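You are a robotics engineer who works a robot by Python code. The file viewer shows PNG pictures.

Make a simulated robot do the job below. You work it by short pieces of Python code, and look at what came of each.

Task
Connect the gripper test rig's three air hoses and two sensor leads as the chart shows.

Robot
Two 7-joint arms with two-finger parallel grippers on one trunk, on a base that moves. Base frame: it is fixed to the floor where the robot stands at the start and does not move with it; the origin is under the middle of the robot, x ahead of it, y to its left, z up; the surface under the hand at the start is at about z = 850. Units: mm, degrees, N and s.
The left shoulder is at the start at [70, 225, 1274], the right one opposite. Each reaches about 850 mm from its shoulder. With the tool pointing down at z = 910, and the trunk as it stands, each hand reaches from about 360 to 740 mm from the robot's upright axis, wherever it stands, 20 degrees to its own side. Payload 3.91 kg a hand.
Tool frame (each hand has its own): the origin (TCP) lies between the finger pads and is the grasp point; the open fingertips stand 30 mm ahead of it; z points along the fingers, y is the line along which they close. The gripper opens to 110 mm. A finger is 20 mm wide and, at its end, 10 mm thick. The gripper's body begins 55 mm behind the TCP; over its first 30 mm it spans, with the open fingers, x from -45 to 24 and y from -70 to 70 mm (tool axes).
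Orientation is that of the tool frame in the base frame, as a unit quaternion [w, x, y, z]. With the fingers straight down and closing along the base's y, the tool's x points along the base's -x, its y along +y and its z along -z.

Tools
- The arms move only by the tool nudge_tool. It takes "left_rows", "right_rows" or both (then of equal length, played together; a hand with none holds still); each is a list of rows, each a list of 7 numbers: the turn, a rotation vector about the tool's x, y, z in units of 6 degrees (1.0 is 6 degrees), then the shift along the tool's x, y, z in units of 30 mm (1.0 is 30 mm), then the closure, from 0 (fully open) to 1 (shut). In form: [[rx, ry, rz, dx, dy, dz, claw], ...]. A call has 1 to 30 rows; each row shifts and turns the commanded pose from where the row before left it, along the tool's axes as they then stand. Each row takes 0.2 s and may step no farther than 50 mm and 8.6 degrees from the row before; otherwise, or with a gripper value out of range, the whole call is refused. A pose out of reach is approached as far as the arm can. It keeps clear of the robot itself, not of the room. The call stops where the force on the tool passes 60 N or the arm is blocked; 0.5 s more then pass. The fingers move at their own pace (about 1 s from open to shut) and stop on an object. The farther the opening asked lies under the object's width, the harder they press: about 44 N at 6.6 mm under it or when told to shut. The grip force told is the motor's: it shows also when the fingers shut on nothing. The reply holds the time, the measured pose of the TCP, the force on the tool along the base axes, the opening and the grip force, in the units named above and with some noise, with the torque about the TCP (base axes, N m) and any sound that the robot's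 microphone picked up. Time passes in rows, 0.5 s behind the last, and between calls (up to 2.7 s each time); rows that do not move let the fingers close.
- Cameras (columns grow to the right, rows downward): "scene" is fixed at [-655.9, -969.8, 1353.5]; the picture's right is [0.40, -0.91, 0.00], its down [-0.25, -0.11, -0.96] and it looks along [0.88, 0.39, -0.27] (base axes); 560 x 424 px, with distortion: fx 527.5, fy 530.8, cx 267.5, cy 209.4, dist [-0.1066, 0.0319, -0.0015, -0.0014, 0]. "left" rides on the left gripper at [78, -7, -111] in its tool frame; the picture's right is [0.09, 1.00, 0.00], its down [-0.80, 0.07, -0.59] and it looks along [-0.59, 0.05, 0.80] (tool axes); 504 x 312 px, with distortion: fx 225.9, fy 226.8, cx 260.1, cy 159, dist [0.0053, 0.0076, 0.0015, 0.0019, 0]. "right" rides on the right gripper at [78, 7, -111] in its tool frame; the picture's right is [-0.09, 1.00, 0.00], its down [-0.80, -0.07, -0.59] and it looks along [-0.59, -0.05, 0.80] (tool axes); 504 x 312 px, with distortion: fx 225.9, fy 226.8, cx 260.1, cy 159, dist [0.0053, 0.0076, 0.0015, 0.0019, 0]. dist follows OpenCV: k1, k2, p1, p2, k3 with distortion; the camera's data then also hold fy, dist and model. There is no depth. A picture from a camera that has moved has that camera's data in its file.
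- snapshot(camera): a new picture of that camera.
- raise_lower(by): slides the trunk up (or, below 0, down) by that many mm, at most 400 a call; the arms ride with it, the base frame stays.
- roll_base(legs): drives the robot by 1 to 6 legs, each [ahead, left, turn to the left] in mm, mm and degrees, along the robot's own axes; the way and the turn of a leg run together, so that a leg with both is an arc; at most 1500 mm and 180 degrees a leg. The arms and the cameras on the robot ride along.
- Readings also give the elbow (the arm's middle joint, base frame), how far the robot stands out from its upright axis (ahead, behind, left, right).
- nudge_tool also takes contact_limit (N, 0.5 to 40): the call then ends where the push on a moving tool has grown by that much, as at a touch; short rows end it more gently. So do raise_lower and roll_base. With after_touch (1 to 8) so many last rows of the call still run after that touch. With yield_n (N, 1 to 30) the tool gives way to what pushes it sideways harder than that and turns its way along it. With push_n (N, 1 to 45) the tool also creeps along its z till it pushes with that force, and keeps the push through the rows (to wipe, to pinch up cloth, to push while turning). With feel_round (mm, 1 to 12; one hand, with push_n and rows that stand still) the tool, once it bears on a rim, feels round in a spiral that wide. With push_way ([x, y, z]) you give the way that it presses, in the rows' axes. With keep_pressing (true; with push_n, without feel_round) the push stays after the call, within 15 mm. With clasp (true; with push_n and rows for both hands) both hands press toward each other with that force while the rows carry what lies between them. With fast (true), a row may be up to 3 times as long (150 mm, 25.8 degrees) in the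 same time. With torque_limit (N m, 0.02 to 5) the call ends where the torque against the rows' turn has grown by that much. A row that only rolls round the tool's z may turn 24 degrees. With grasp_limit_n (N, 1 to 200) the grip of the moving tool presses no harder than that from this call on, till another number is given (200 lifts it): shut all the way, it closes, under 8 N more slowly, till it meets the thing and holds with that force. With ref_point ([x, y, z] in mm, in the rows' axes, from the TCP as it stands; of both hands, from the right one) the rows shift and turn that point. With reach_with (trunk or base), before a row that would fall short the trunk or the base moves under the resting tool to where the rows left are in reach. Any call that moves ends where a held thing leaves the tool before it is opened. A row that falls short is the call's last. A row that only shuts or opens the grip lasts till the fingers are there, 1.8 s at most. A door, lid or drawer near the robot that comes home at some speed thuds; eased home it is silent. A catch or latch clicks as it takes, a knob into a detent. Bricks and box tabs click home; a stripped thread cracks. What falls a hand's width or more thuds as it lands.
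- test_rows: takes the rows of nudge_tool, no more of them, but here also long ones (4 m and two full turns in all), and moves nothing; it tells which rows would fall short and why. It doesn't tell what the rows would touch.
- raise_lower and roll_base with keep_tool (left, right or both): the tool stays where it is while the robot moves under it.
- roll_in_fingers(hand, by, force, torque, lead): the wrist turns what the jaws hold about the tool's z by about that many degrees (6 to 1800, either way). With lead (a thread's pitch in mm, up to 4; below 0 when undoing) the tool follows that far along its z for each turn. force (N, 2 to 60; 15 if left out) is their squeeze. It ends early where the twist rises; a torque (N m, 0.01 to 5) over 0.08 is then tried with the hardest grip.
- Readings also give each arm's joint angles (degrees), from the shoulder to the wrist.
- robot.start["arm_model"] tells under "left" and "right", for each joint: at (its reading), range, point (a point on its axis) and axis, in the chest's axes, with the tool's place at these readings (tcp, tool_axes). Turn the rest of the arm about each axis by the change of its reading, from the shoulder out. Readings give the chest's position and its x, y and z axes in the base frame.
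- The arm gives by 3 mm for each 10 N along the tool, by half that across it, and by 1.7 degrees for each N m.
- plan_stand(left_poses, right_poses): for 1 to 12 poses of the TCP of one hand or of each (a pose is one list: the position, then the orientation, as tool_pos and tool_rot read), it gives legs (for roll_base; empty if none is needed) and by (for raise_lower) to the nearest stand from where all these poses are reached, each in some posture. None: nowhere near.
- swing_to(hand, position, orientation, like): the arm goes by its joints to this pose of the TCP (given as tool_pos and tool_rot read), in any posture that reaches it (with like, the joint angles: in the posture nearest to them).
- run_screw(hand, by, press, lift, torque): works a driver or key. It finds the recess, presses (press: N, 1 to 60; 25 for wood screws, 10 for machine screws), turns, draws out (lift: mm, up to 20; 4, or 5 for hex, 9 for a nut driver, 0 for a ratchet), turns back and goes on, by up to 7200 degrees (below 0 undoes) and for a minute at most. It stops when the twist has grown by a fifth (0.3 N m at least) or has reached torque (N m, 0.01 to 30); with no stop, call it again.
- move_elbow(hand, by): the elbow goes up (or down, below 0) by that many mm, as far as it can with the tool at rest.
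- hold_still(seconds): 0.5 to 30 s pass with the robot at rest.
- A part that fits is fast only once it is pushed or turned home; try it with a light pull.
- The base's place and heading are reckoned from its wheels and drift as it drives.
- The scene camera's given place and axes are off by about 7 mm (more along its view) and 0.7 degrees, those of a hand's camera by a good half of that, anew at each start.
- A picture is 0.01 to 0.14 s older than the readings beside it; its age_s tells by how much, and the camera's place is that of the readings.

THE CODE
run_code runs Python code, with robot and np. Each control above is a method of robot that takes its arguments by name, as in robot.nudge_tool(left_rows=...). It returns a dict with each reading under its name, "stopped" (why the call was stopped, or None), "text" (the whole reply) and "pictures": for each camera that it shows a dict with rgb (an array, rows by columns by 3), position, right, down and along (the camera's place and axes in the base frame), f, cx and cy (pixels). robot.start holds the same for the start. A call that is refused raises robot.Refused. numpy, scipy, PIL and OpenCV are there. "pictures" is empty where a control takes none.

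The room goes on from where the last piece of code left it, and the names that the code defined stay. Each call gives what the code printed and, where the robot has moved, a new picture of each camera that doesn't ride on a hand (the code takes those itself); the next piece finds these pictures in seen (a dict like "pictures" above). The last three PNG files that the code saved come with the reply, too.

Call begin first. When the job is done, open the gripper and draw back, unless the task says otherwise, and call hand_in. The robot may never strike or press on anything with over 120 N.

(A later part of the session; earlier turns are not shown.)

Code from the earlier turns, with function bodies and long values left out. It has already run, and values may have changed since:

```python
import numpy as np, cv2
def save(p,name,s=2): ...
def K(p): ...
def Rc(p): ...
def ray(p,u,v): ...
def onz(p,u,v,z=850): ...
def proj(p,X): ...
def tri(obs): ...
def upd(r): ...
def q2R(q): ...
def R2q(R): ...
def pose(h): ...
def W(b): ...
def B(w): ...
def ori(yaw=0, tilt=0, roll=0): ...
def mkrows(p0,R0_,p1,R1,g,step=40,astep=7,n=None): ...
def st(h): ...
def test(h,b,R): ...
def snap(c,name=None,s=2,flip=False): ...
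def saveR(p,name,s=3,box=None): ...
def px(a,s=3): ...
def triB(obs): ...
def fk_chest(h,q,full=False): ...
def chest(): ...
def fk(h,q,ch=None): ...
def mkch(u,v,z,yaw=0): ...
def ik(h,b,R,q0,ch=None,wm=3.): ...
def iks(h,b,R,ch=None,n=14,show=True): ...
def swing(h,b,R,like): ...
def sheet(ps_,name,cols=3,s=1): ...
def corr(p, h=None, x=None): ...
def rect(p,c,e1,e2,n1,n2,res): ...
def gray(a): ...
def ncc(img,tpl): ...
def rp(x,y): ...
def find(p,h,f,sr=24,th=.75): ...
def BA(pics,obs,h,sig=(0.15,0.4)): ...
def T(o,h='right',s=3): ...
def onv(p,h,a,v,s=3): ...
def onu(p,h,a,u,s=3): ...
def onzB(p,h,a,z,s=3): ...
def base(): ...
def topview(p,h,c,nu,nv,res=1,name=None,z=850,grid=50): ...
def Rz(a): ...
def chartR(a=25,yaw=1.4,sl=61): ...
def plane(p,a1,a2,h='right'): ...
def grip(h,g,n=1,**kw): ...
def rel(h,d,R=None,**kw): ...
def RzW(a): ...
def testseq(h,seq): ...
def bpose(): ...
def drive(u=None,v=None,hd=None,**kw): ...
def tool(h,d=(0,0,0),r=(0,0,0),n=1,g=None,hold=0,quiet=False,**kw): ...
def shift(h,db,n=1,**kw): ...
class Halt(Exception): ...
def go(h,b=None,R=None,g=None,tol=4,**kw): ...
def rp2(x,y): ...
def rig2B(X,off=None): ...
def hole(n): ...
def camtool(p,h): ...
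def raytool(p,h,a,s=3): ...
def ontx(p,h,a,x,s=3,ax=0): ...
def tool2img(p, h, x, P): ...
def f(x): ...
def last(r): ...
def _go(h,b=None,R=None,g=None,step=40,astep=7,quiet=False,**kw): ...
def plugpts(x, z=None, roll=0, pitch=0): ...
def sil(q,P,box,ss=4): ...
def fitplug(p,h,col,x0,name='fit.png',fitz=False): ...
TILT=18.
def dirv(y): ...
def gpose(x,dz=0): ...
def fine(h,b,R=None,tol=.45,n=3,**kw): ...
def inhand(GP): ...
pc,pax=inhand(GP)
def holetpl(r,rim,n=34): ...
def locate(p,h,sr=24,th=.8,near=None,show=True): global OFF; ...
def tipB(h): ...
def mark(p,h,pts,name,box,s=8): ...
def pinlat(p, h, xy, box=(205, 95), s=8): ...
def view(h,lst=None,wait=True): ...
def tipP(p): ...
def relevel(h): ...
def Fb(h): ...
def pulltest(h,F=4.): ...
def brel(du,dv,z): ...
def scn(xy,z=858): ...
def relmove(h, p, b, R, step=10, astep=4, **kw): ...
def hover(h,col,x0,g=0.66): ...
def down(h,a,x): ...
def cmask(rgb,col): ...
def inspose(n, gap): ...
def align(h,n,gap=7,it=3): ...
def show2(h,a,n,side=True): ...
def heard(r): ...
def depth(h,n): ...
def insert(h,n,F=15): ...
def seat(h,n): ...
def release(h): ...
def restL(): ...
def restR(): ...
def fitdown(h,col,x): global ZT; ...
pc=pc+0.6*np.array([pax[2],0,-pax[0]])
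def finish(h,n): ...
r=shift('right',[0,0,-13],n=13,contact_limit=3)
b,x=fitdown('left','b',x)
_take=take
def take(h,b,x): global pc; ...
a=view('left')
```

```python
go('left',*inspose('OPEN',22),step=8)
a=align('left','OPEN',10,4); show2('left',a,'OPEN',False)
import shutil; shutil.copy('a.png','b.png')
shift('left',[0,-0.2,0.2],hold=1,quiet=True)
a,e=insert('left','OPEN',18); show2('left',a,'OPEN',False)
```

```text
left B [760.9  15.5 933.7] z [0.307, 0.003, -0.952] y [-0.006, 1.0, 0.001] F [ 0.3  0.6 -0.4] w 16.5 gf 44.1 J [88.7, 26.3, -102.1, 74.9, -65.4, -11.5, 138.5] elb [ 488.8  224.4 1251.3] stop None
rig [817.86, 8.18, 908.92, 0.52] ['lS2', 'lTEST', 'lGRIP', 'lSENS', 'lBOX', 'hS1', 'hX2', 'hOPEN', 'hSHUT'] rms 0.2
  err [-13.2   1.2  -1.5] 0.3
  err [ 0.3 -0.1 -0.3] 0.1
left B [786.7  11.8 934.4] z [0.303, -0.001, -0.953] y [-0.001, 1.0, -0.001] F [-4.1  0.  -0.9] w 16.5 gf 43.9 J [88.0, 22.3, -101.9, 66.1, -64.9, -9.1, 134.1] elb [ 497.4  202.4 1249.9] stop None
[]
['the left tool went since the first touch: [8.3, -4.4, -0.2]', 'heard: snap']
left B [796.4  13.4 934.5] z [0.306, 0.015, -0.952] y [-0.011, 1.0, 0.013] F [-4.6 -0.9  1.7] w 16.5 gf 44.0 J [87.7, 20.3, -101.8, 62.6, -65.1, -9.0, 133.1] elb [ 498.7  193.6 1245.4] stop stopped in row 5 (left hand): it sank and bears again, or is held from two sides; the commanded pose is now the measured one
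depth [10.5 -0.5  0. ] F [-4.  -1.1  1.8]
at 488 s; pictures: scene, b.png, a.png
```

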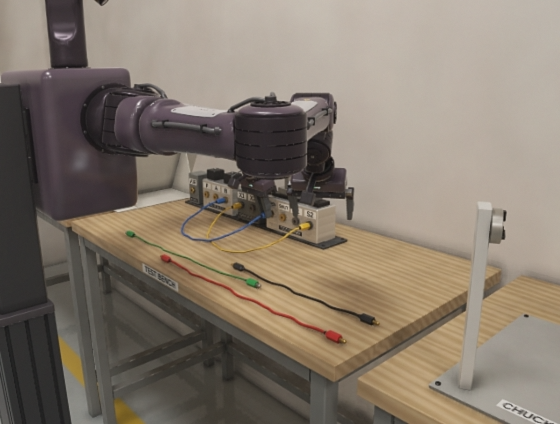

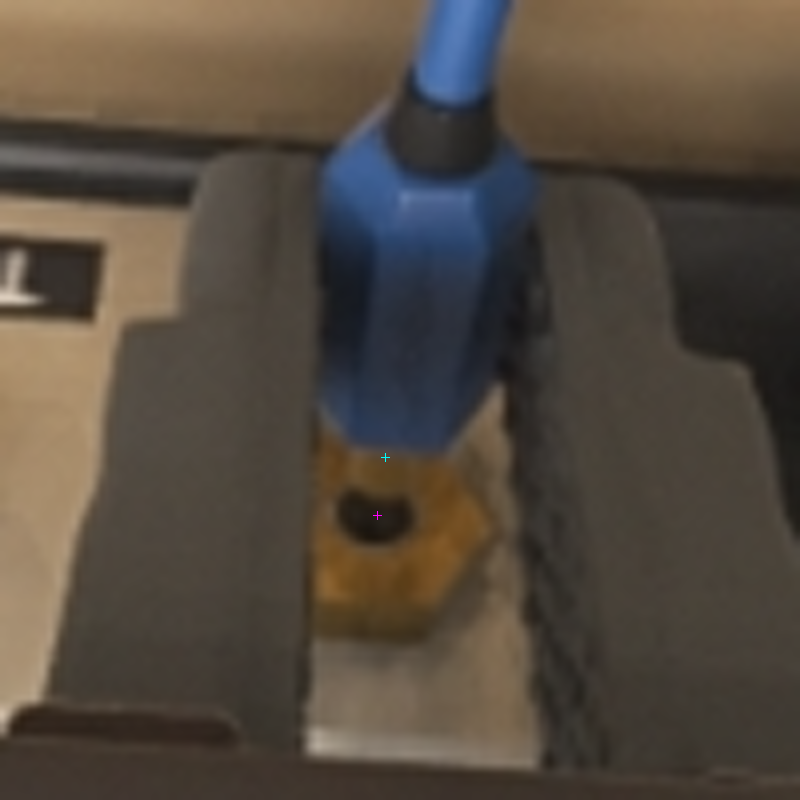

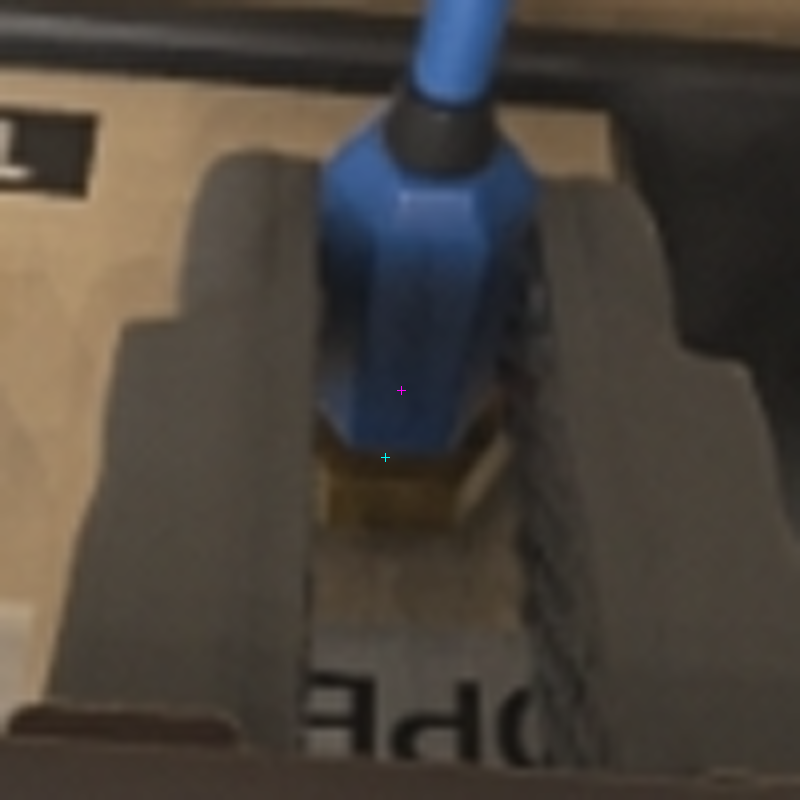

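```python
finish('left','OPEN')
go('left',[660,-60,1010],ori(-40,22),g=0.66)
go('left',[520,-215,985],ori(-85,TILT))
a=view('left'); saveR(a,'a.png',2); x=fitplug(a,'left','g',[520,-264,-85])
```

```text
left B [796.5  13.3 934.7] z [0.3, 0.014, -0.954] y [-0.008, 1.0, 0.012] F [-14.5   1.    4.4] w 16.5 gf 44.0 J [87.6, 19.3, -101.9, 60.7, -65.3, -8.1, 132.2] elb [ 501.7  189.6 1247.9] stop None
[]
depth [10.5 -0.6 -0.1] F [-16.    1.7   5.2]
  u 796.5 F [-8.6  0.3  2.5] []
  u 796.3 F [-1.1 -0.5  1.5] []
  u 796.2 F [2.6 0.4 2.9] []
  u 796.1 F [3.8 0.4 0.9] []
depth [10.5 -0.6  0. ] F [ 4.6 -0.2  1.6]
left B [795.8  14.1 933.4] z [0.31, 0.016, -0.951] y [-0.01, 1.0, 0.014] F [-0.4 -0.2 -0.5] w 30.3 gf 0.1 J [87.5, 20.7, -101.6, 63.3, -65.0, -9.7, 133.2] elb [ 493.1  196.7 1249. ] stop None
left B [786.6  12.9 981.2] z [0.31, 0.016, -0.951] y [-0.01, 1.0, 0.014] F [-0.1 -0.6 -1. ] w 30.3 gf 0.1 J [91.6, 23.0, -98.4, 68.3, -71.0, -9.4, 135.5] elb [ 495.7  207.4 1270.4] stop None
left B [ 660.9  -58.8 1011.4] z [0.287, -0.246, -0.926] y [0.646, 0.764, -0.002] F [-0.2 -0.2  0.9] w 37.0 gf 0.0 J [95.1, 36.0, -96.8, 104.4, -65.6, -7.6, 117.6] elb [ 463.3  268.8 1280.6] stop None
left B [ 520.8 -217.4  983.9] z [0.025, -0.303, -0.953] y [0.996, 0.089, -0.002] F [-0.8 -0.4  0.1] w 37.0 gf 0.1 J [93.1, 11.8, -98.2, 105.1, -64.2, -1.8, 98.4] elb [ 509.3  150.8 1280.3] stop None
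plug g [ 521.8 -262.6  -86.7] miss 0.129
at 505 s; pictures: scene, a.png, fit.png
```

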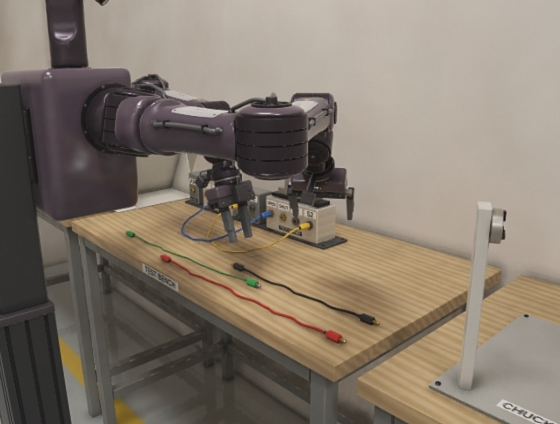

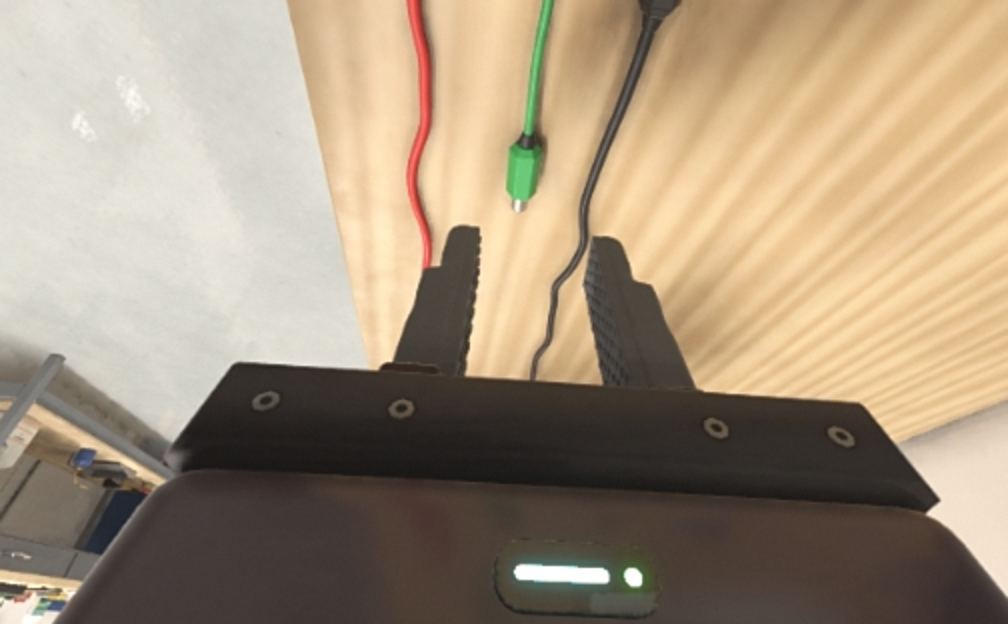

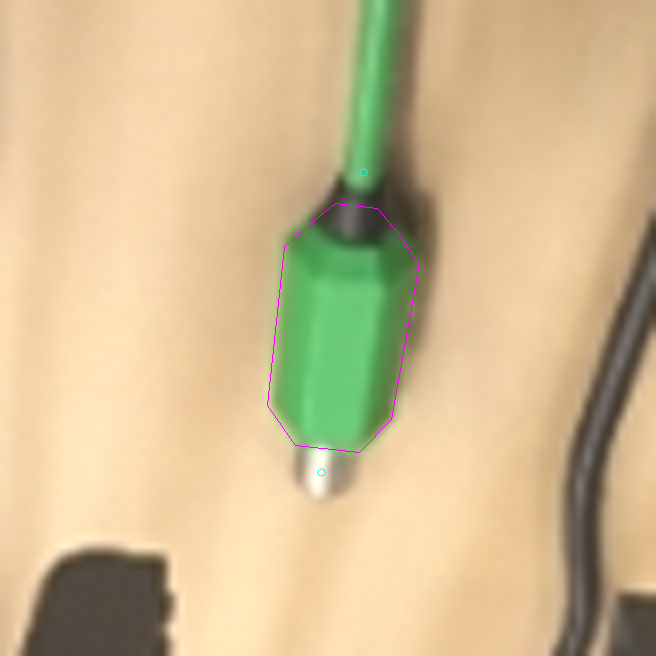

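```python
a,x=hover('left','g',x,g=0.7)
down('left',a,x)
b,x=fitdown('left','g',x); saveR(b,'a.png',2)
```

```text
left B [ 519.8 -254.9  914.9] z [0.021, -0.313, -0.95] y [0.998, 0.058, 0.003] F [0.6 0.5 0. ] w 33.4 gf 0.0 J [86.7, 3.6, -105.2, 94.7, -56.5, -6.1, 92.7] elb [ 510.8  106.4 1242.8] stop None
plug g [ 521.6 -259.9  -86.2] miss 0.195
plug g [ 522.5 -261.9  -87.1] miss 0.244
left B [ 522.1 -254.3  880.5] z [0.016, -0.305, -0.952] y [0.999, 0.052, -0.0] F [ 0.1 -0.  -0.6] w 33.4 gf 0.0 J [83.3, 2.5, -107.7, 91.0, -53.9, -7.3, 89.3] elb [ 506.9   99.6 1222.7] stop stopped in row 9 (left hand): the force on the tool changed by as much as was asked; the commanded pose now lies on the row's line, as far along as the tool got
plug g [ 522.6 -263.   -84.2] miss 0.269
fwd 9.123988618274968
at 513 s; pictures: scene, fit.png, a.png
```

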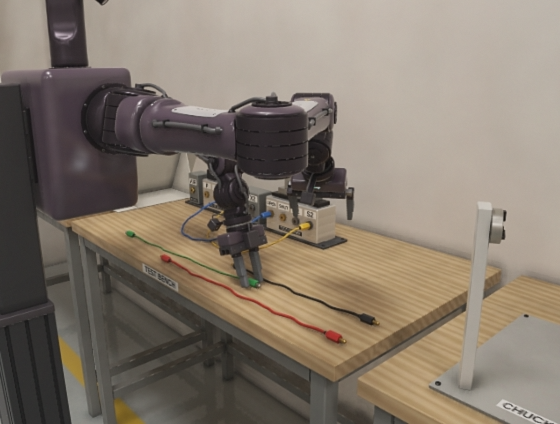

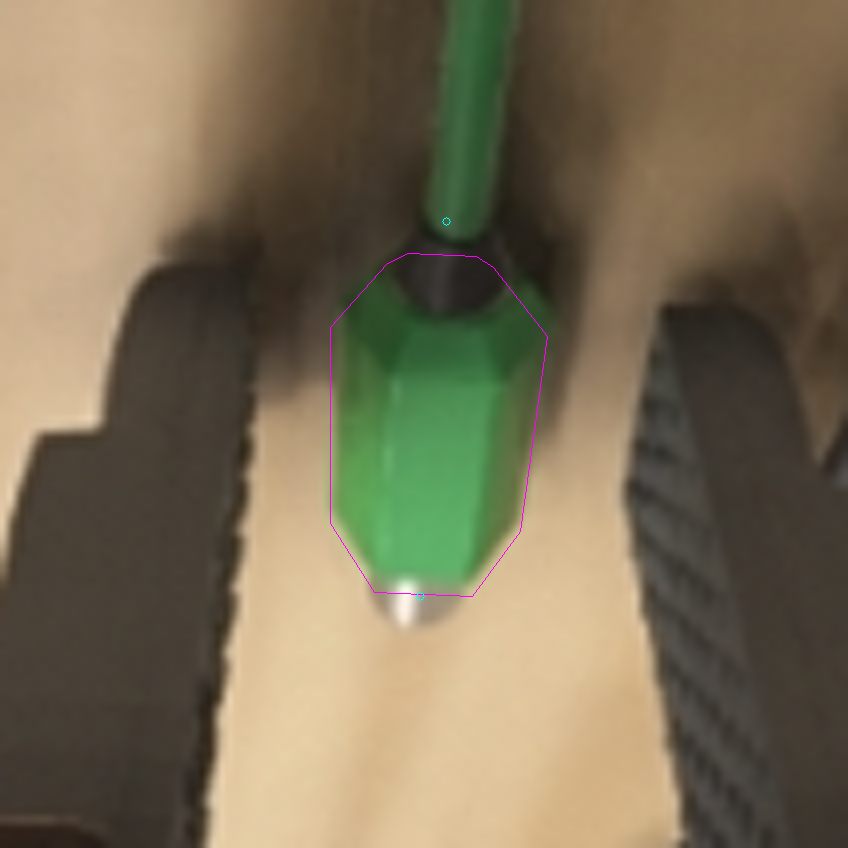

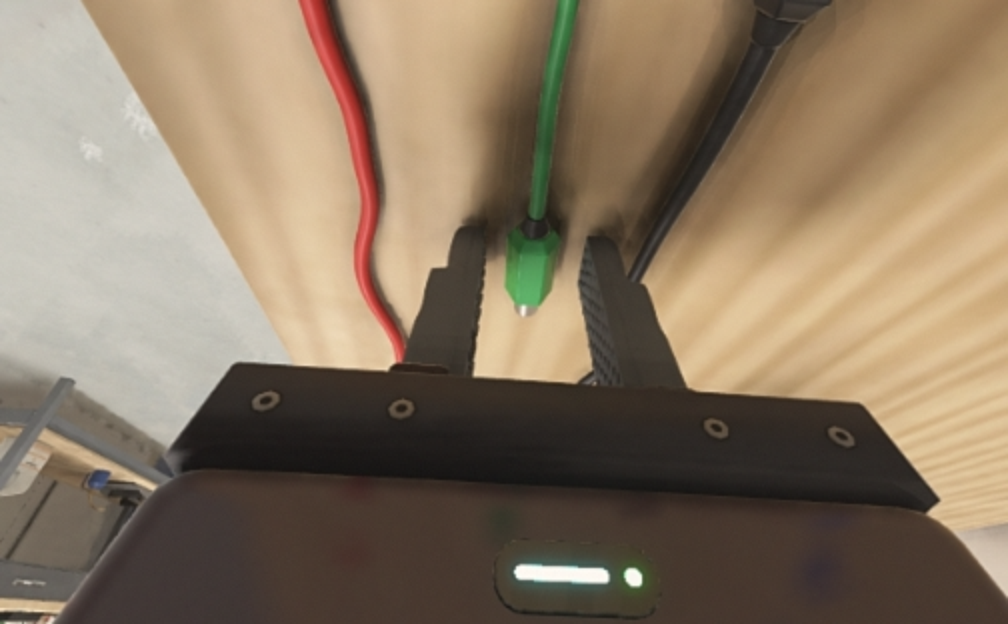

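```python
take('left',b,x)
go('left',[540,-245,975],ori(-85,TILT),step=15,astep=4)
go('left',[630,-205,975],ori(-62,TILT),step=15,astep=4)
go('left',[700,-135,970],ori(-30,TILT),step=15,astep=4)
go('left',[738,-96,948],ori(0.4,TILT),step=15,astep=4)
a=view('left'); locate(a,'left',sr=30); saveR(a,'a.png')
```

```text
left B [ 521.3 -255.4  882.5] z [0.018, -0.309, -0.951] y [0.999, 0.053, 0.002] F [ 0.8 -1.1  3.2] w 16.3 gf 37.5 J [83.3, 2.6, -107.6, 91.3, -53.9, -7.6, 89.4] elb [ 508.3  104.6 1224.6] stop None
pc [-1.1  0.  26.2] pax [-0.951, 0.0, 0.31]
left B [ 523.4 -254.8  922.6] z [0.018, -0.309, -0.951] y [0.999, 0.053, 0.002] F [ 0.1  0.4 -0.6] w 16.3 gf 37.8 J [86.7, 3.8, -103.5, 94.6, -58.4, -5.7, 92.3] elb [ 510.8  105.4 1244.6] stop None
left B [ 539.1 -244.4  976.4] z [0.022, -0.309, -0.951] y [0.997, 0.08, -0.002] F [-0.   0.5 -0.6] w 16.3 gf 37.8 J [91.6, 6.5, -98.5, 96.6, -63.6, -1.0, 94.8] elb [ 510.5  121.1 1270.6] stop None
left B [ 631.3 -205.4  973.3] z [0.15, -0.273, -0.95] y [0.881, 0.474, 0.002] F [ 0.7  0.3 -0.5] w 16.3 gf 38.3 J [91.1, 10.4, -98.8, 87.6, -63.8, -3.7, 105.2] elb [ 508.2  141.8 1271.4] stop None
left B [ 698.6 -134.4  970.3] z [0.264, -0.145, -0.953] y [0.498, 0.867, 0.006] F [0.7 0.6 0.5] w 16.3 gf 38.4 J [90.5, 14.6, -98.1, 81.5, -68.0, -9.4, 126.3] elb [ 504.9  161.  1267.8] stop None
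left B [738.  -95.4 947.8] z [0.311, -0.007, -0.95] y [-0.01, 1.0, -0.011] F [ 0.1 -0.5 -0.9] w 16.6 gf 38.2 J [86.3, 12.4, -96.3, 71.1, -72.0, -16.4, 148.1] elb [ 504.2  152.9 1242.7] stop None
rig [817.3, 8.12, 909.9, 0.35] ['lBOX', 'hS1', 'hX2'] rms 0.21
at 525 s; pictures: scene, b.png, a.png
```

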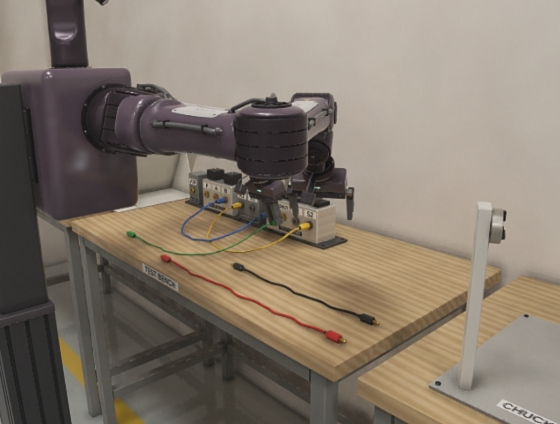

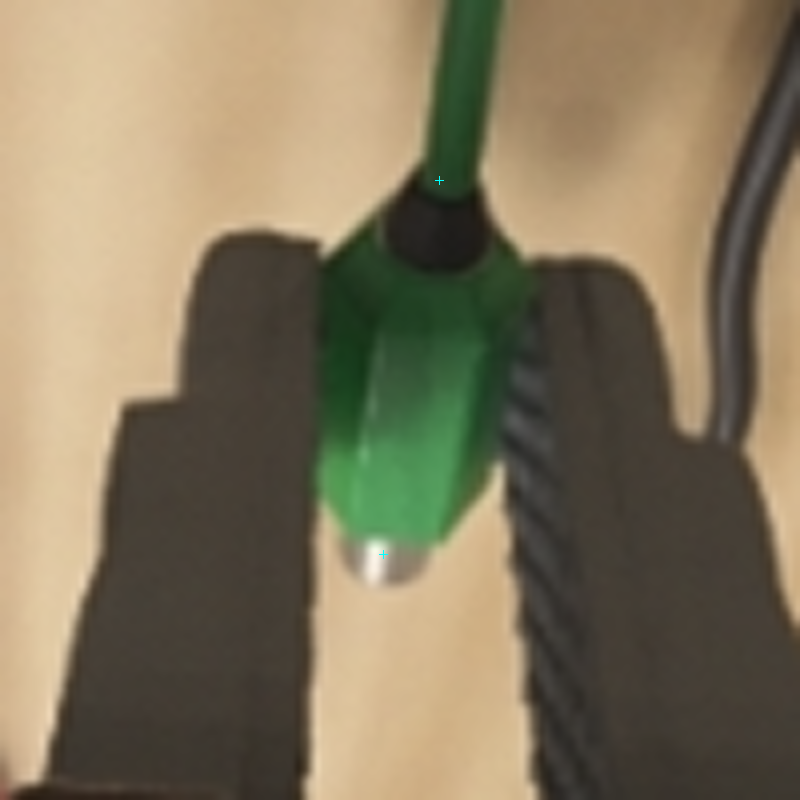

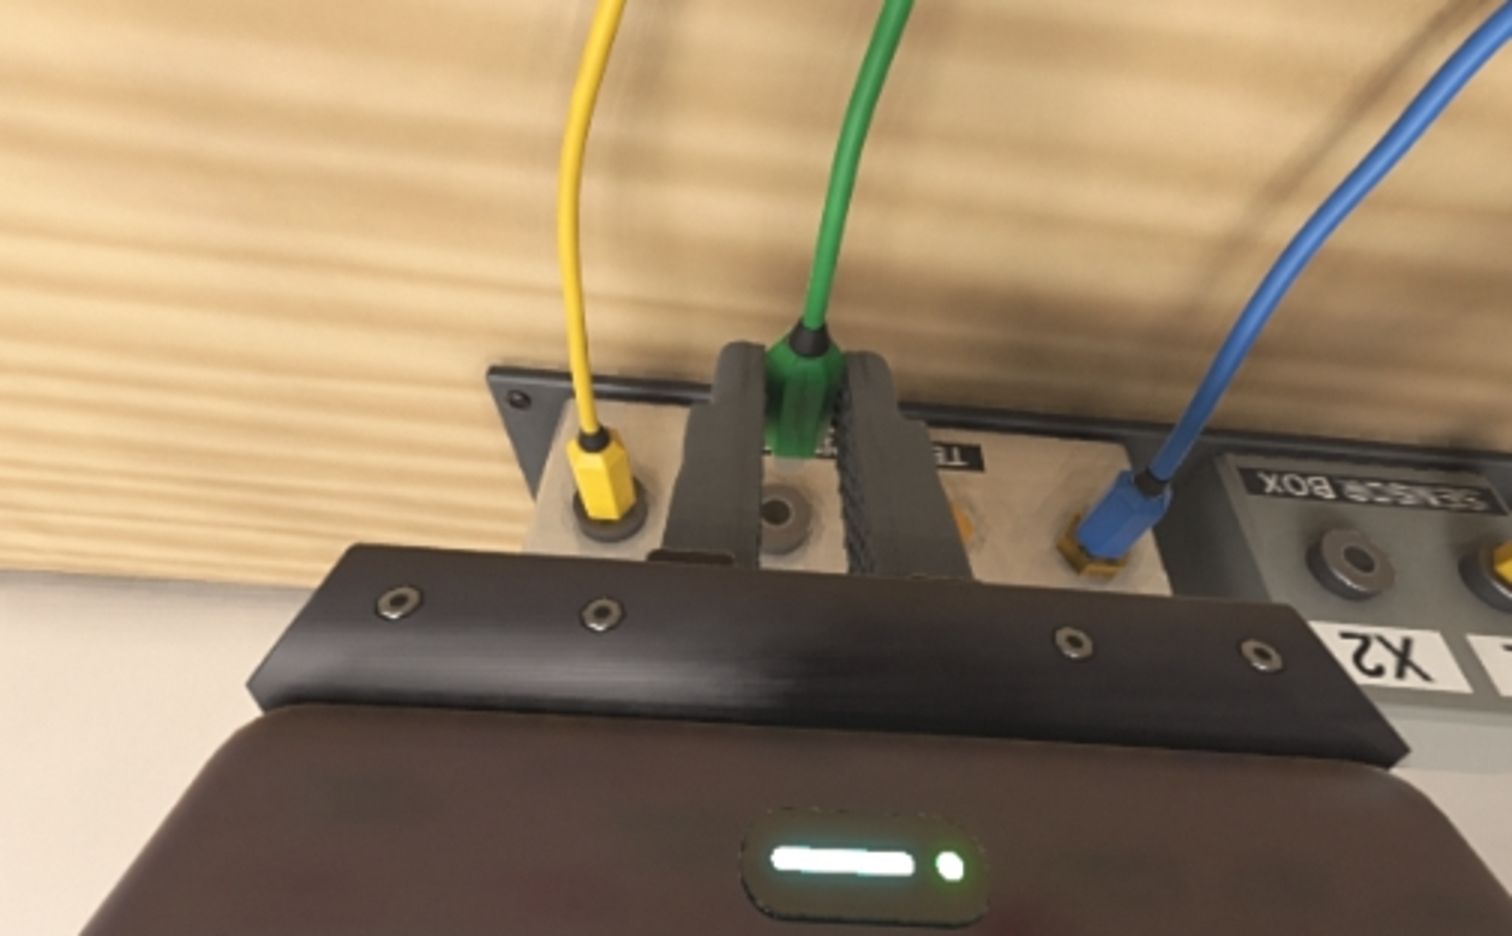

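```python
go('left',*inspose('S1',24),step=8)
a=align('left','S1',20,4)
a=align('left','S1',9,3); show2('left',a,'S1',False); saveR(a,'b.png',2)
```

```text
left B [760.4 -96.6 934. ] z [0.31, -0.001, -0.951] y [-0.001, 1.0, -0.002] F [-0.1  0.2 -0.7] w 16.2 gf 38.3 J [86.3, 8.9, -99.2, 63.5, -68.9, -13.9, 144.2] elb [ 507.9  134.9 1240.8] stop None
rig [817.0, 9.08, 909.49, 0.44] ['lBOX', 'hS1', 'hX2'] rms 0.34
  err [-4.2 -0.8  0.1] 0.2
  err [-0.  -0.3 -0.2] 0.2
rig [818.01, 9.0, 910.41, 0.07] ['lBOX', 'hS1', 'hX2', 'hSHUT'] rms 0.24
  err [-10.7  -0.1  -0.2] 0.2
  err [-2.  -1.   1.7] 0.4
  err [ 0.1 -0.6 -0.7] 0.5
at 531 s; pictures: scene, a.png, b.png
```

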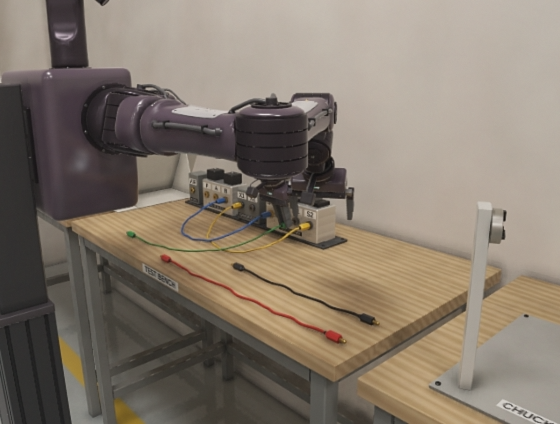

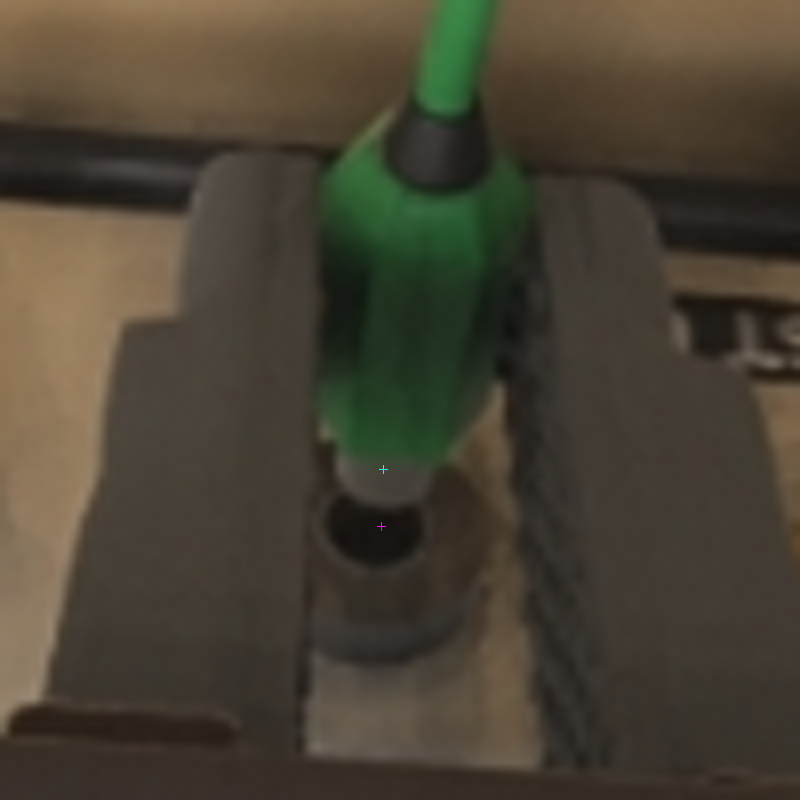

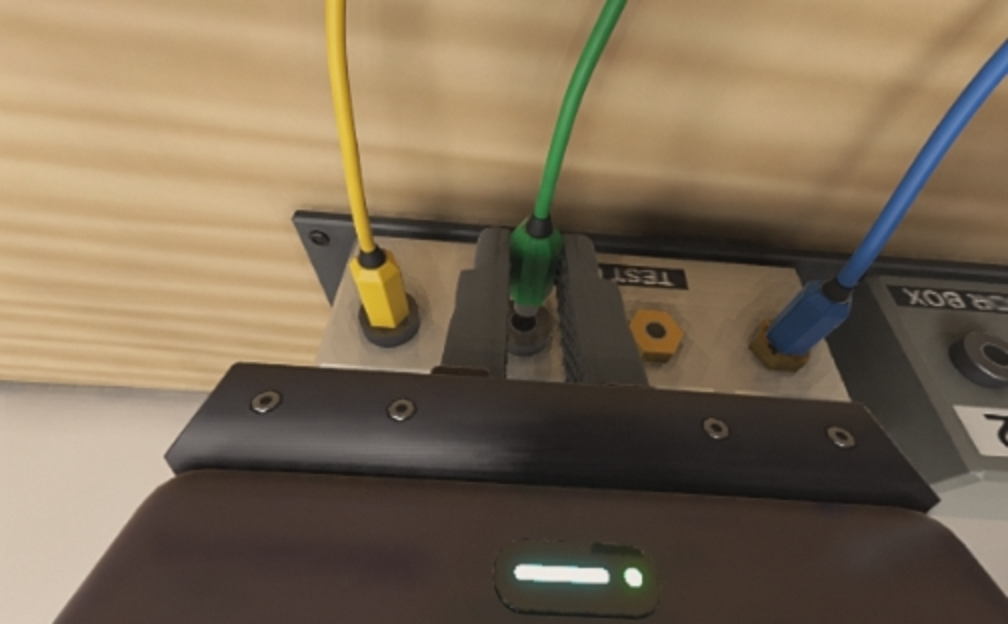

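```python
shift('left',[0,0,0.3],hold=1,quiet=True)
a,e=insert('left','S1',16); show2('left',a,'S1',False)
```

```text
left B [786.7 -96.4 934.6] z [0.311, -0.001, -0.95] y [0.001, 1.0, -0.001] F [-0.9 -0.2  1.9] w 16.2 gf 38.1 J [86.0, 5.1, -99.6, 53.7, -67.4, -11.1, 138.4] elb [ 510.9  114.  1244.1] stop stopped in row 12 (left hand): the force on the tool changed by as much as was asked; the commanded pose now lies on the row's line, as far along as the tool got
[]
['the left tool went since the first touch: [7.5, -3.6, 0.9]', 'heard: snap']
left B [795.6 -96.1 935.5] z [0.285, 0.003, -0.959] y [-0.0, 1.0, 0.003] F [-2.5 -1.3  1.5] w 16.2 gf 37.6 J [86.0, 2.0, -99.6, 46.7, -68.4, -8.2, 135.2] elb [ 511.4   98.4 1237.5] stop stopped in row 5 (left hand): it sank and bears again, or is held from two sides; the commanded pose is now the measured one
depth [ 9.9 -0.7  0.3] F [-2.6  1.1  3.5]
at 538 s; pictures: scene, a.png
```

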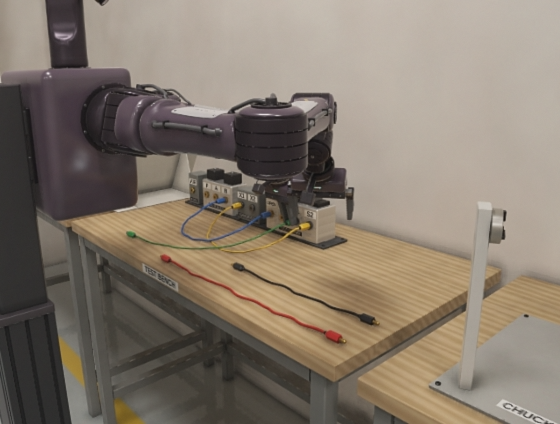

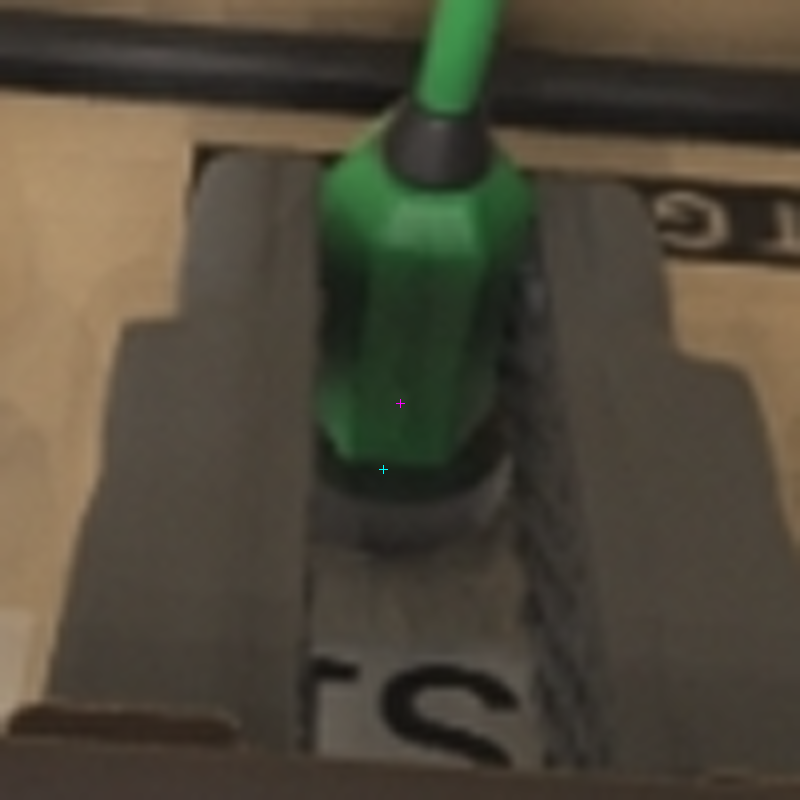

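```python
finish('left','S1')
go('left',[680,-40,1050],ori(-15,25))
def sideL():
    for b_,R in [(brel(450,220,1090),ori(-30,35)),(brel(340,420,1090),ori(0,35)),(brel(290,640,1080),ori(35,35))]: go('left',b_,R,g=0.8,tol=12)
sideL()
drive(135,270); st('left'); st('right')
testseq('right',[([490,215,985],ori(95,TILT)),gpose([485,265,95])])
```

```text
left B [795.8 -96.1 935.7] z [0.276, -0.001, -0.961] y [0.002, 1.0, -0.001] F [-12.4   1.    4.3] w 16.2 gf 37.8 J [85.8, 0.8, -99.8, 44.1, -68.6, -7.1, 133.9] elb [ 509.8   93.2 1238.3] stop None
[]
depth [ 9.  -1.3  1.2] F [-12.7  -0.3   4.5]
  u 795.7 F [-6.8  0.6  3. ] []
  u 795.5 F [-1.5 -0.8  2.4] []
  u 795.4 F [ 2.5 -0.4  1.6] []
  u 795.3 F [6.8 0.5 2. ] []
depth [ 9.2 -1.1  0.9] F [ 5.4 -1.   1.9]
left B [795.  -95.4 934.2] z [0.287, 0.001, -0.958] y [0.002, 1.0, 0.002] F [ 0.7 -0.   0.3] w 31.0 gf 0.2 J [85.8, 2.3, -99.3, 47.3, -68.4, -8.8, 135.2] elb [ 511.1   98.9 1237.4] stop None
left B [786.1 -96.6 980.9] z [0.287, 0.001, -0.958] y [0.002, 1.0, 0.002] F [-0.8 -1.2  0.2] w 31.0 gf 0.1 J [89.9, 5.0, -95.7, 53.4, -74.1, -9.4, 138.1] elb [ 510.6  112.1 1260.9] stop None
left B [ 679.4  -41.4 1051.6] z [0.409, -0.11, -0.906] y [0.253, 0.967, -0.003] F [-0.6  0.2  0.1] w 31.0 gf 0.0 J [98.5, 33.9, -94.3, 104.3, -74.2, -13.9, 144.8] elb [ 465.7  259.1 1303.3] stop None
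left B [ 590.6  105.4 1089.9] z [0.493, -0.287, -0.821] y [0.506, 0.863, 0.002] F [ 1.1 -0.7  0.4] w 21.9 gf 0.0 J [98.0, 81.1, -87.9, 133.6, -64.2, -6.0, 112.4] elb [ 278.2  400.3 1276.4] stop None
left B [ 480.4  302.9 1090. ] z [0.573, -0.005, -0.819] y [-0.003, 1.0, -0.008] F [-1.1  0.6  0.4] w 21.9 gf 0.0 J [104.7, 125.4, -87.2, 140.7, -72.0, -3.1, 105.6] elb [  60.4  364.1 1230. ] stop None
left B [ 434.   524.  1081.1] z [0.47, 0.331, -0.818] y [-0.575, 0.818, 0.0] F [-0.4 -0.1 -0.9] w 21.9 gf 0.0 J [97.2, 129.4, -86.2, 113.6, -66.7, -11.4, 105.8] elb [  40.7  351.7 1251.1] stop None
base [136.1 269.1] hd 0.0 chest z 1267.3 None
left B [ 425.8  910.4 1079.7] z [0.47, 0.333, -0.817] y [-0.58, 0.815, -0.002] F [ 0.6  0.5 -0.2] w 21.9 gf 0.0 J [97.2, 129.4, -86.2, 113.6, -66.7, -11.4, 105.8] elb [  27.7  736.7 1250.6] stop None
right B [ 615.8   -2.  1051.9] z [0.467, 0.332, -0.819] y [-0.581, 0.814, -0.002] F [-0.1  0.3  0.1] w 109.9 gf 0.2 J [76.0, 84.4, -74.9, 122.3, -56.7, -1.7, 91.5] elb [ 254.4 -252.  1261.7] stop None
7 every row is in reach
at 563 s; pictures: scene
```

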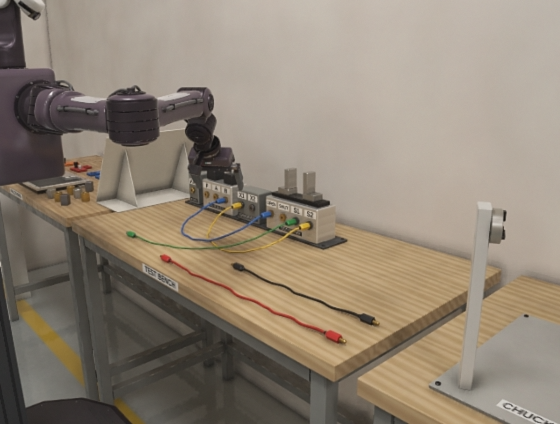

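```python
go('right',[495,215,985],ori(90,TILT),g=0.66)
a=view('right'); x=fitplug(a,'right','g',[482,272,92],None)
a,x=hover('right','g',x)
down('right',a,x)
b,x=fitdown('right','g',x); saveR(b,'a.png',2)
```

```text
right B [496.4 212.3 984. ] z [-0.002, 0.307, -0.952] y [-1.0, 0.0, 0.002] F [ 0.8  0.2 -0.3] w 37.5 gf 0.0 J [80.0, 43.9, -86.0, 124.7, -73.8, -4.4, 78.9] elb [ 430.3 -149.5 1231.3] stop None
plug g [478.3 274.7  97.3] miss 0.127
right B [479.4 267.6 916.1] z [-0.038, 0.313, -0.949] y [-0.992, -0.127, -0.002] F [ 0.5  0.1 -0.3] w 37.5 gf 0.1 J [73.7, 32.6, -93.3, 116.4, -66.9, -12.7, 71.3] elb [ 455.2  -99.8 1194. ] stop None
plug g [479.6 274.9  96.8] miss 0.134
plug g [479.  273.9  97.1] miss 0.204
right B [480.1 265.6 882.5] z [-0.04, 0.302, -0.952] y [-0.992, -0.129, 0.001] F [-0.5 -0.1  1.4] w 37.4 gf 0.1 J [70.4, 32.3, -95.6, 112.6, -63.5, -15.2, 66.5] elb [ 454.5  -97.5 1176.8] stop stopped in row 9 (right hand): the force on the tool changed by as much as was asked; the commanded pose now lies on the row's line, as far along as the tool got
plug g [479.2 274.1  96.4] miss 0.223
fwd 7.924204054701771
at 574 s; pictures: scene, fit.png, a.png
```

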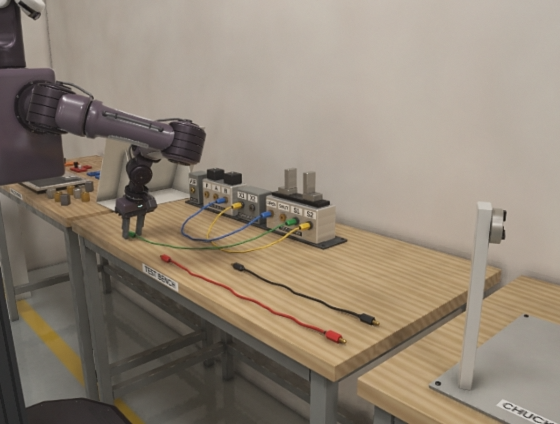

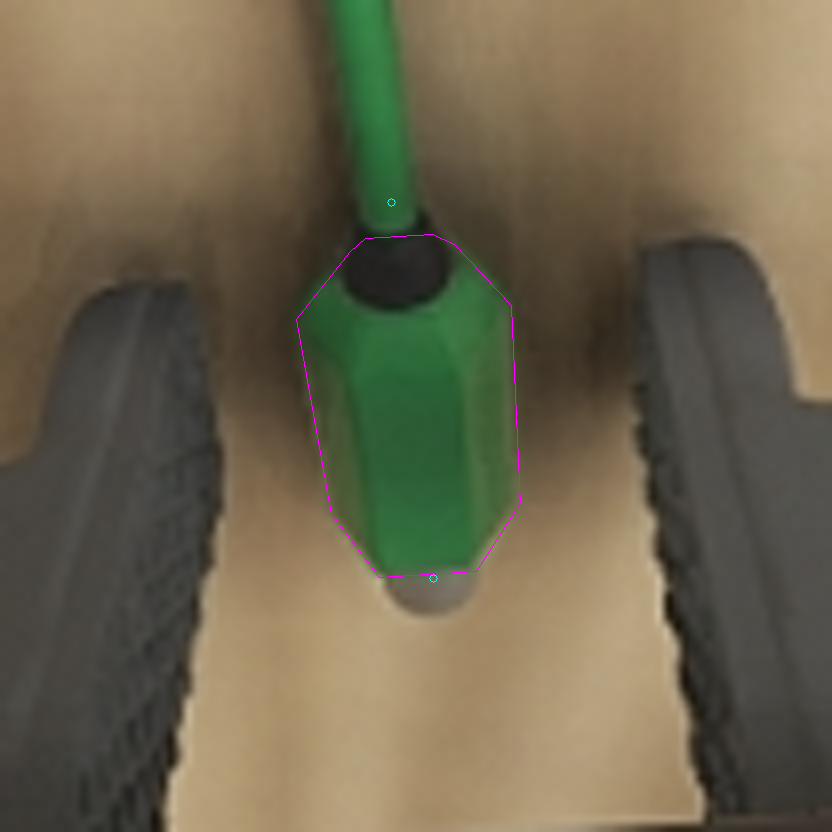

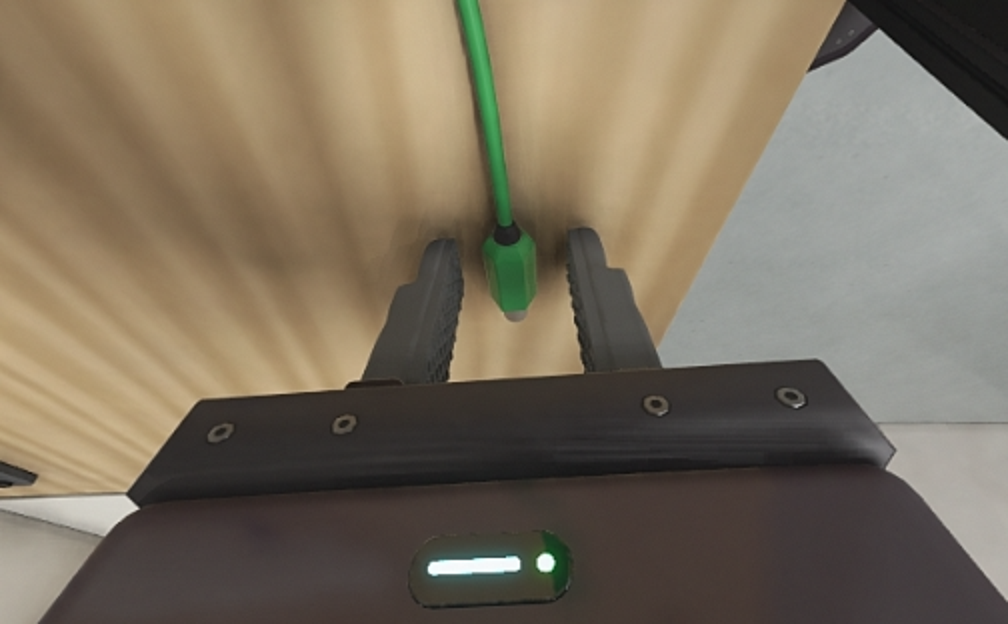

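```python
take('right',b,x)
go('right',[520,235,965],ori(85,TILT),step=15,astep=4)
go('right',[620,195,975],ori(55,TILT),step=15,astep=4)
go('right',[700,135,968],ori(22,TILT),step=15,astep=4)
go('right',[738,103,948],ori(0.4,TILT),step=15,astep=4)
a=view('right'); locate(a,'right',sr=36); saveR(a,'a.png')
```

```text
right B [480.1 264.9 882.5] z [-0.041, 0.304, -0.952] y [-0.992, -0.127, 0.003] F [0.4 1.3 0.3] w 16.6 gf 44.2 J [70.4, 32.2, -95.6, 112.6, -63.8, -15.1, 66.7] elb [ 451.5 -100.  1176.6] stop None
pc [-0.   0.  25.8] pax [-0.952, 0.0, 0.306]
right B [480.9 265.5 921.8] z [-0.041, 0.304, -0.952] y [-0.992, -0.127, 0.003] F [ 0.2 -0.4 -1.2] w 16.6 gf 43.6 J [73.9, 32.7, -91.9, 116.6, -68.9, -11.9, 71.9] elb [ 460.3  -98.7 1196.9] stop None
right B [518.  233.8 966.1] z [0.03, 0.311, -0.95] y [-0.996, 0.093, -0.001] F [0.1 0.3 0.3] w 16.6 gf 43.0 J [77.6, 39.0, -86.3, 118.5, -72.5, -8.4, 81.5] elb [ 447.1 -129.  1216.7] stop None
right B [619.8 193.3 974.8] z [0.178, 0.256, -0.95] y [-0.819, 0.573, 0.001] F [ 0.  -0.5 -0.9] w 16.6 gf 44.3 J [80.1, 39.9, -84.6, 105.7, -72.7, -10.5, 97.6] elb [ 442.1 -131.3 1227.1] stop None
right B [700.4 138.5 967.6] z [0.285, 0.117, -0.951] y [-0.378, 0.926, 0.0] F [-0.4  0.   0.2] w 16.6 gf 43.6 J [79.5, 38.0, -83.0, 91.2, -74.3, -17.0, 117.0] elb [ 451.  -123.4 1221.3] stop None
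right B [737.4 101.2 947.8] z [0.307, 0.001, -0.952] y [-0.009, 1.0, -0.001] F [0.3 0.  0.3] w 16.6 gf 44.1 J [79.4, 34.9, -84.7, 80.7, -74.2, -20.8, 131.4] elb [ 457.4 -109.4 1214.4] stop None
rig [818.81, 14.19, 906.63, 0.57] ['lTEST', 'lGRIP', 'hSHUT'] rms 0.04
at 586 s; pictures: scene, b.png, a.png
```

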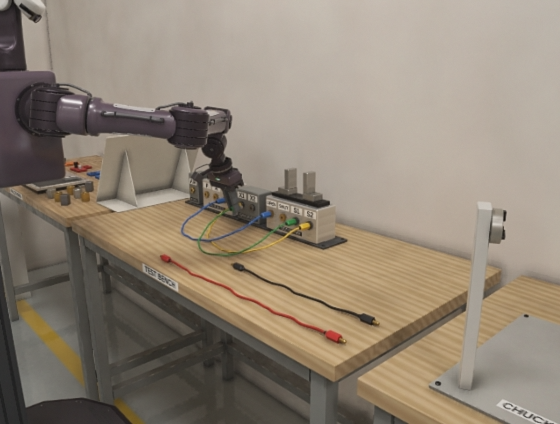

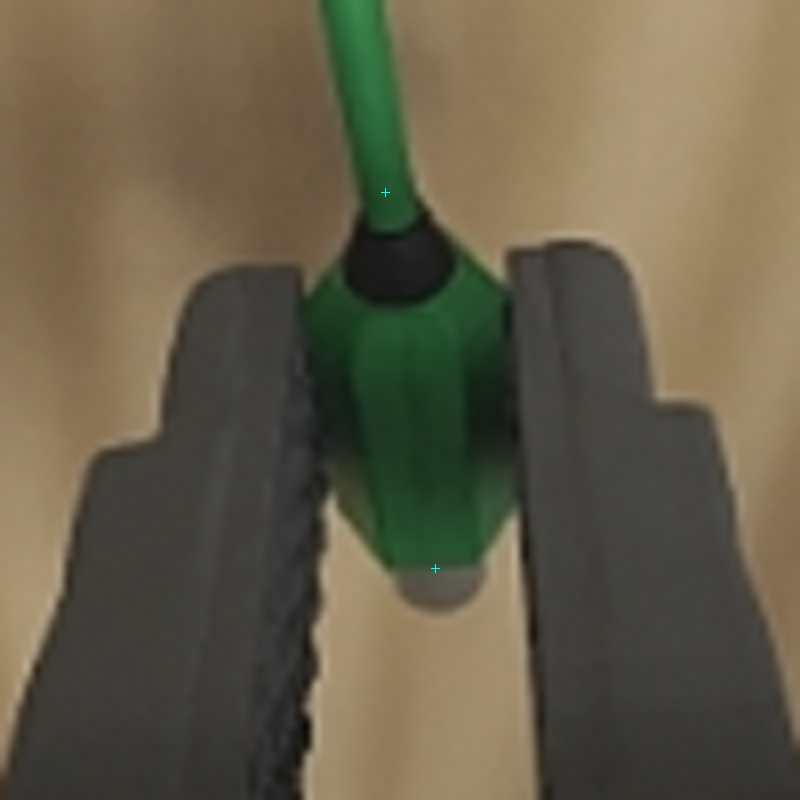

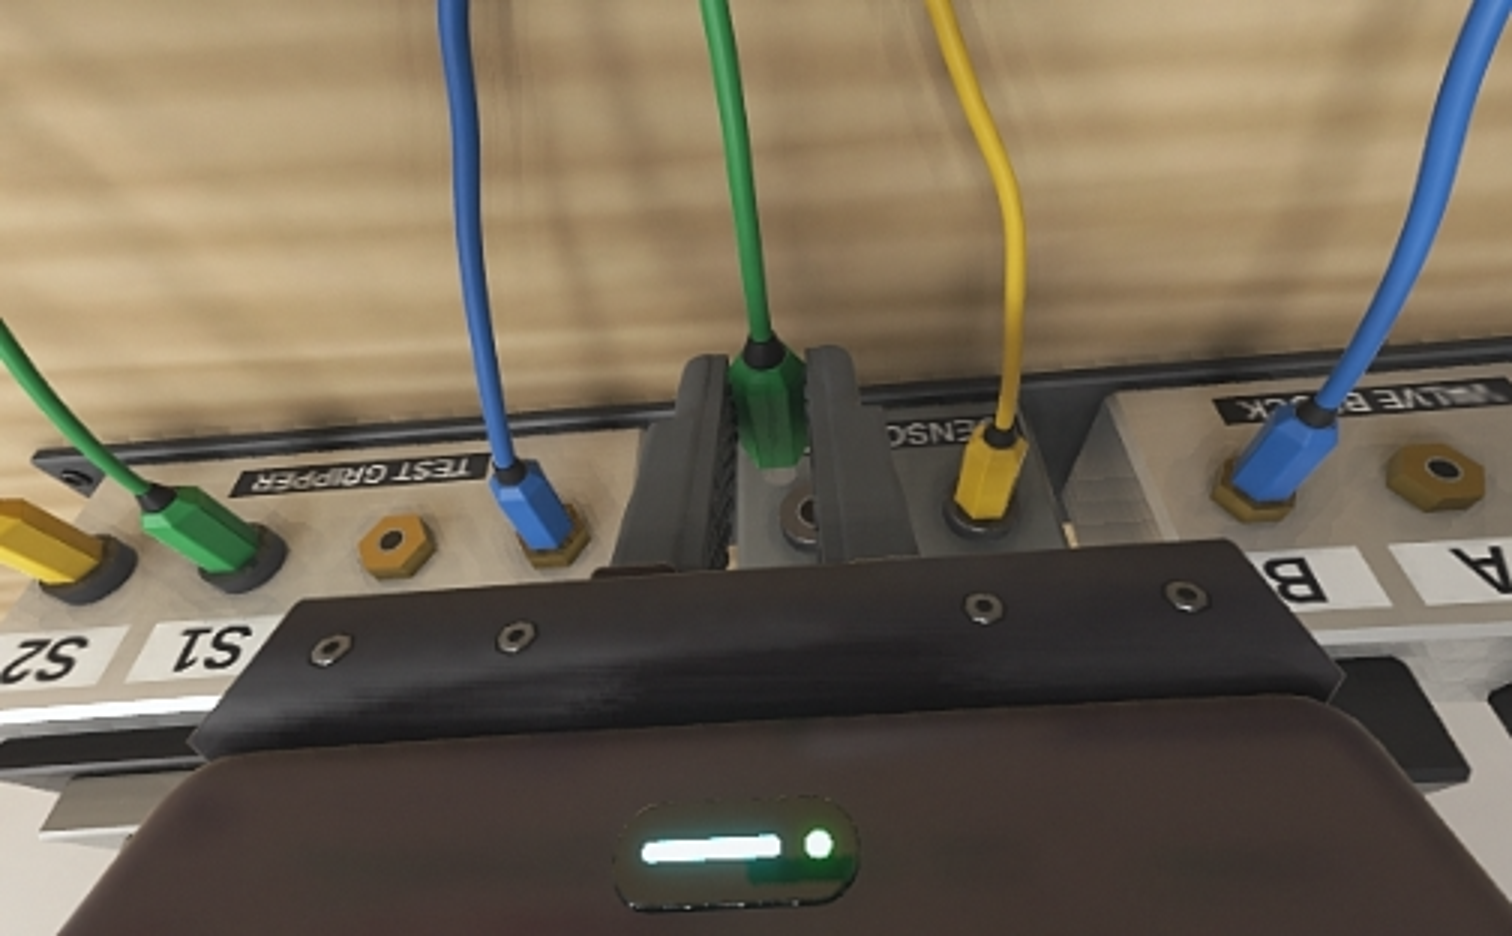

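```python
go('right',[730,108,975],ori(0.4,TILT),step=10)
a=view('right'); locate(a,'right',sr=16,th=.72); print(hole('X2'))
go('right',*inspose('X2',26),step=8)
a=align('right','X2',20,3)
a=align('right','X2',9,2); show2('right',a,'X2',False); saveR(a,'b.png',2)
```

```text
right B [731.6 108.7 975.4] z [0.308, -0.002, -0.951] y [-0.001, 1.0, -0.002] F [-0.2 -0.3 -0.7] w 16.6 gf 44.2 J [84.7, 34.9, -87.4, 84.0, -76.8, -17.7, 136.5] elb [ 458.8 -110.7 1240.1] stop None
rig [817.52, 16.26, 908.74, 0.65] ['lS2', 'lS1', 'lTEST', 'lGRIP', 'lA', 'lB', 'lVALVE', 'hSHUT', 'hA'] rms 0.22
[816.4 111.5 908.7]
right B [755.3 110.4 935. ] z [0.311, 0.004, -0.951] y [-0.01, 1.0, 0.001] F [0.7 0.8 0.3] w 16.6 gf 44.1 J [80.8, 31.2, -89.4, 74.9, -69.8, -18.4, 129.9] elb [ 468.3  -94.2 1218.6] stop None
rig [816.95, 15.57, 909.22, 0.82] ['lGRIP', 'hX2', 'hSHUT'] rms 0.14
  err [-6.3 -0.   0.3] 0.5
  err [-0.1  0.2  0.9] 0.5
  err [-0.   0.  -0.7] 0.4
rig [816.26, 15.66, 908.14, 0.76] ['lGRIP', 'hX2', 'hSHUT'] rms 0.16
  err [-11.   -0.1  -0.6] 0.4
  err [ 0.  -0.4 -0. ] 0.4
at 594 s; pictures: scene, a.png, b.png
```

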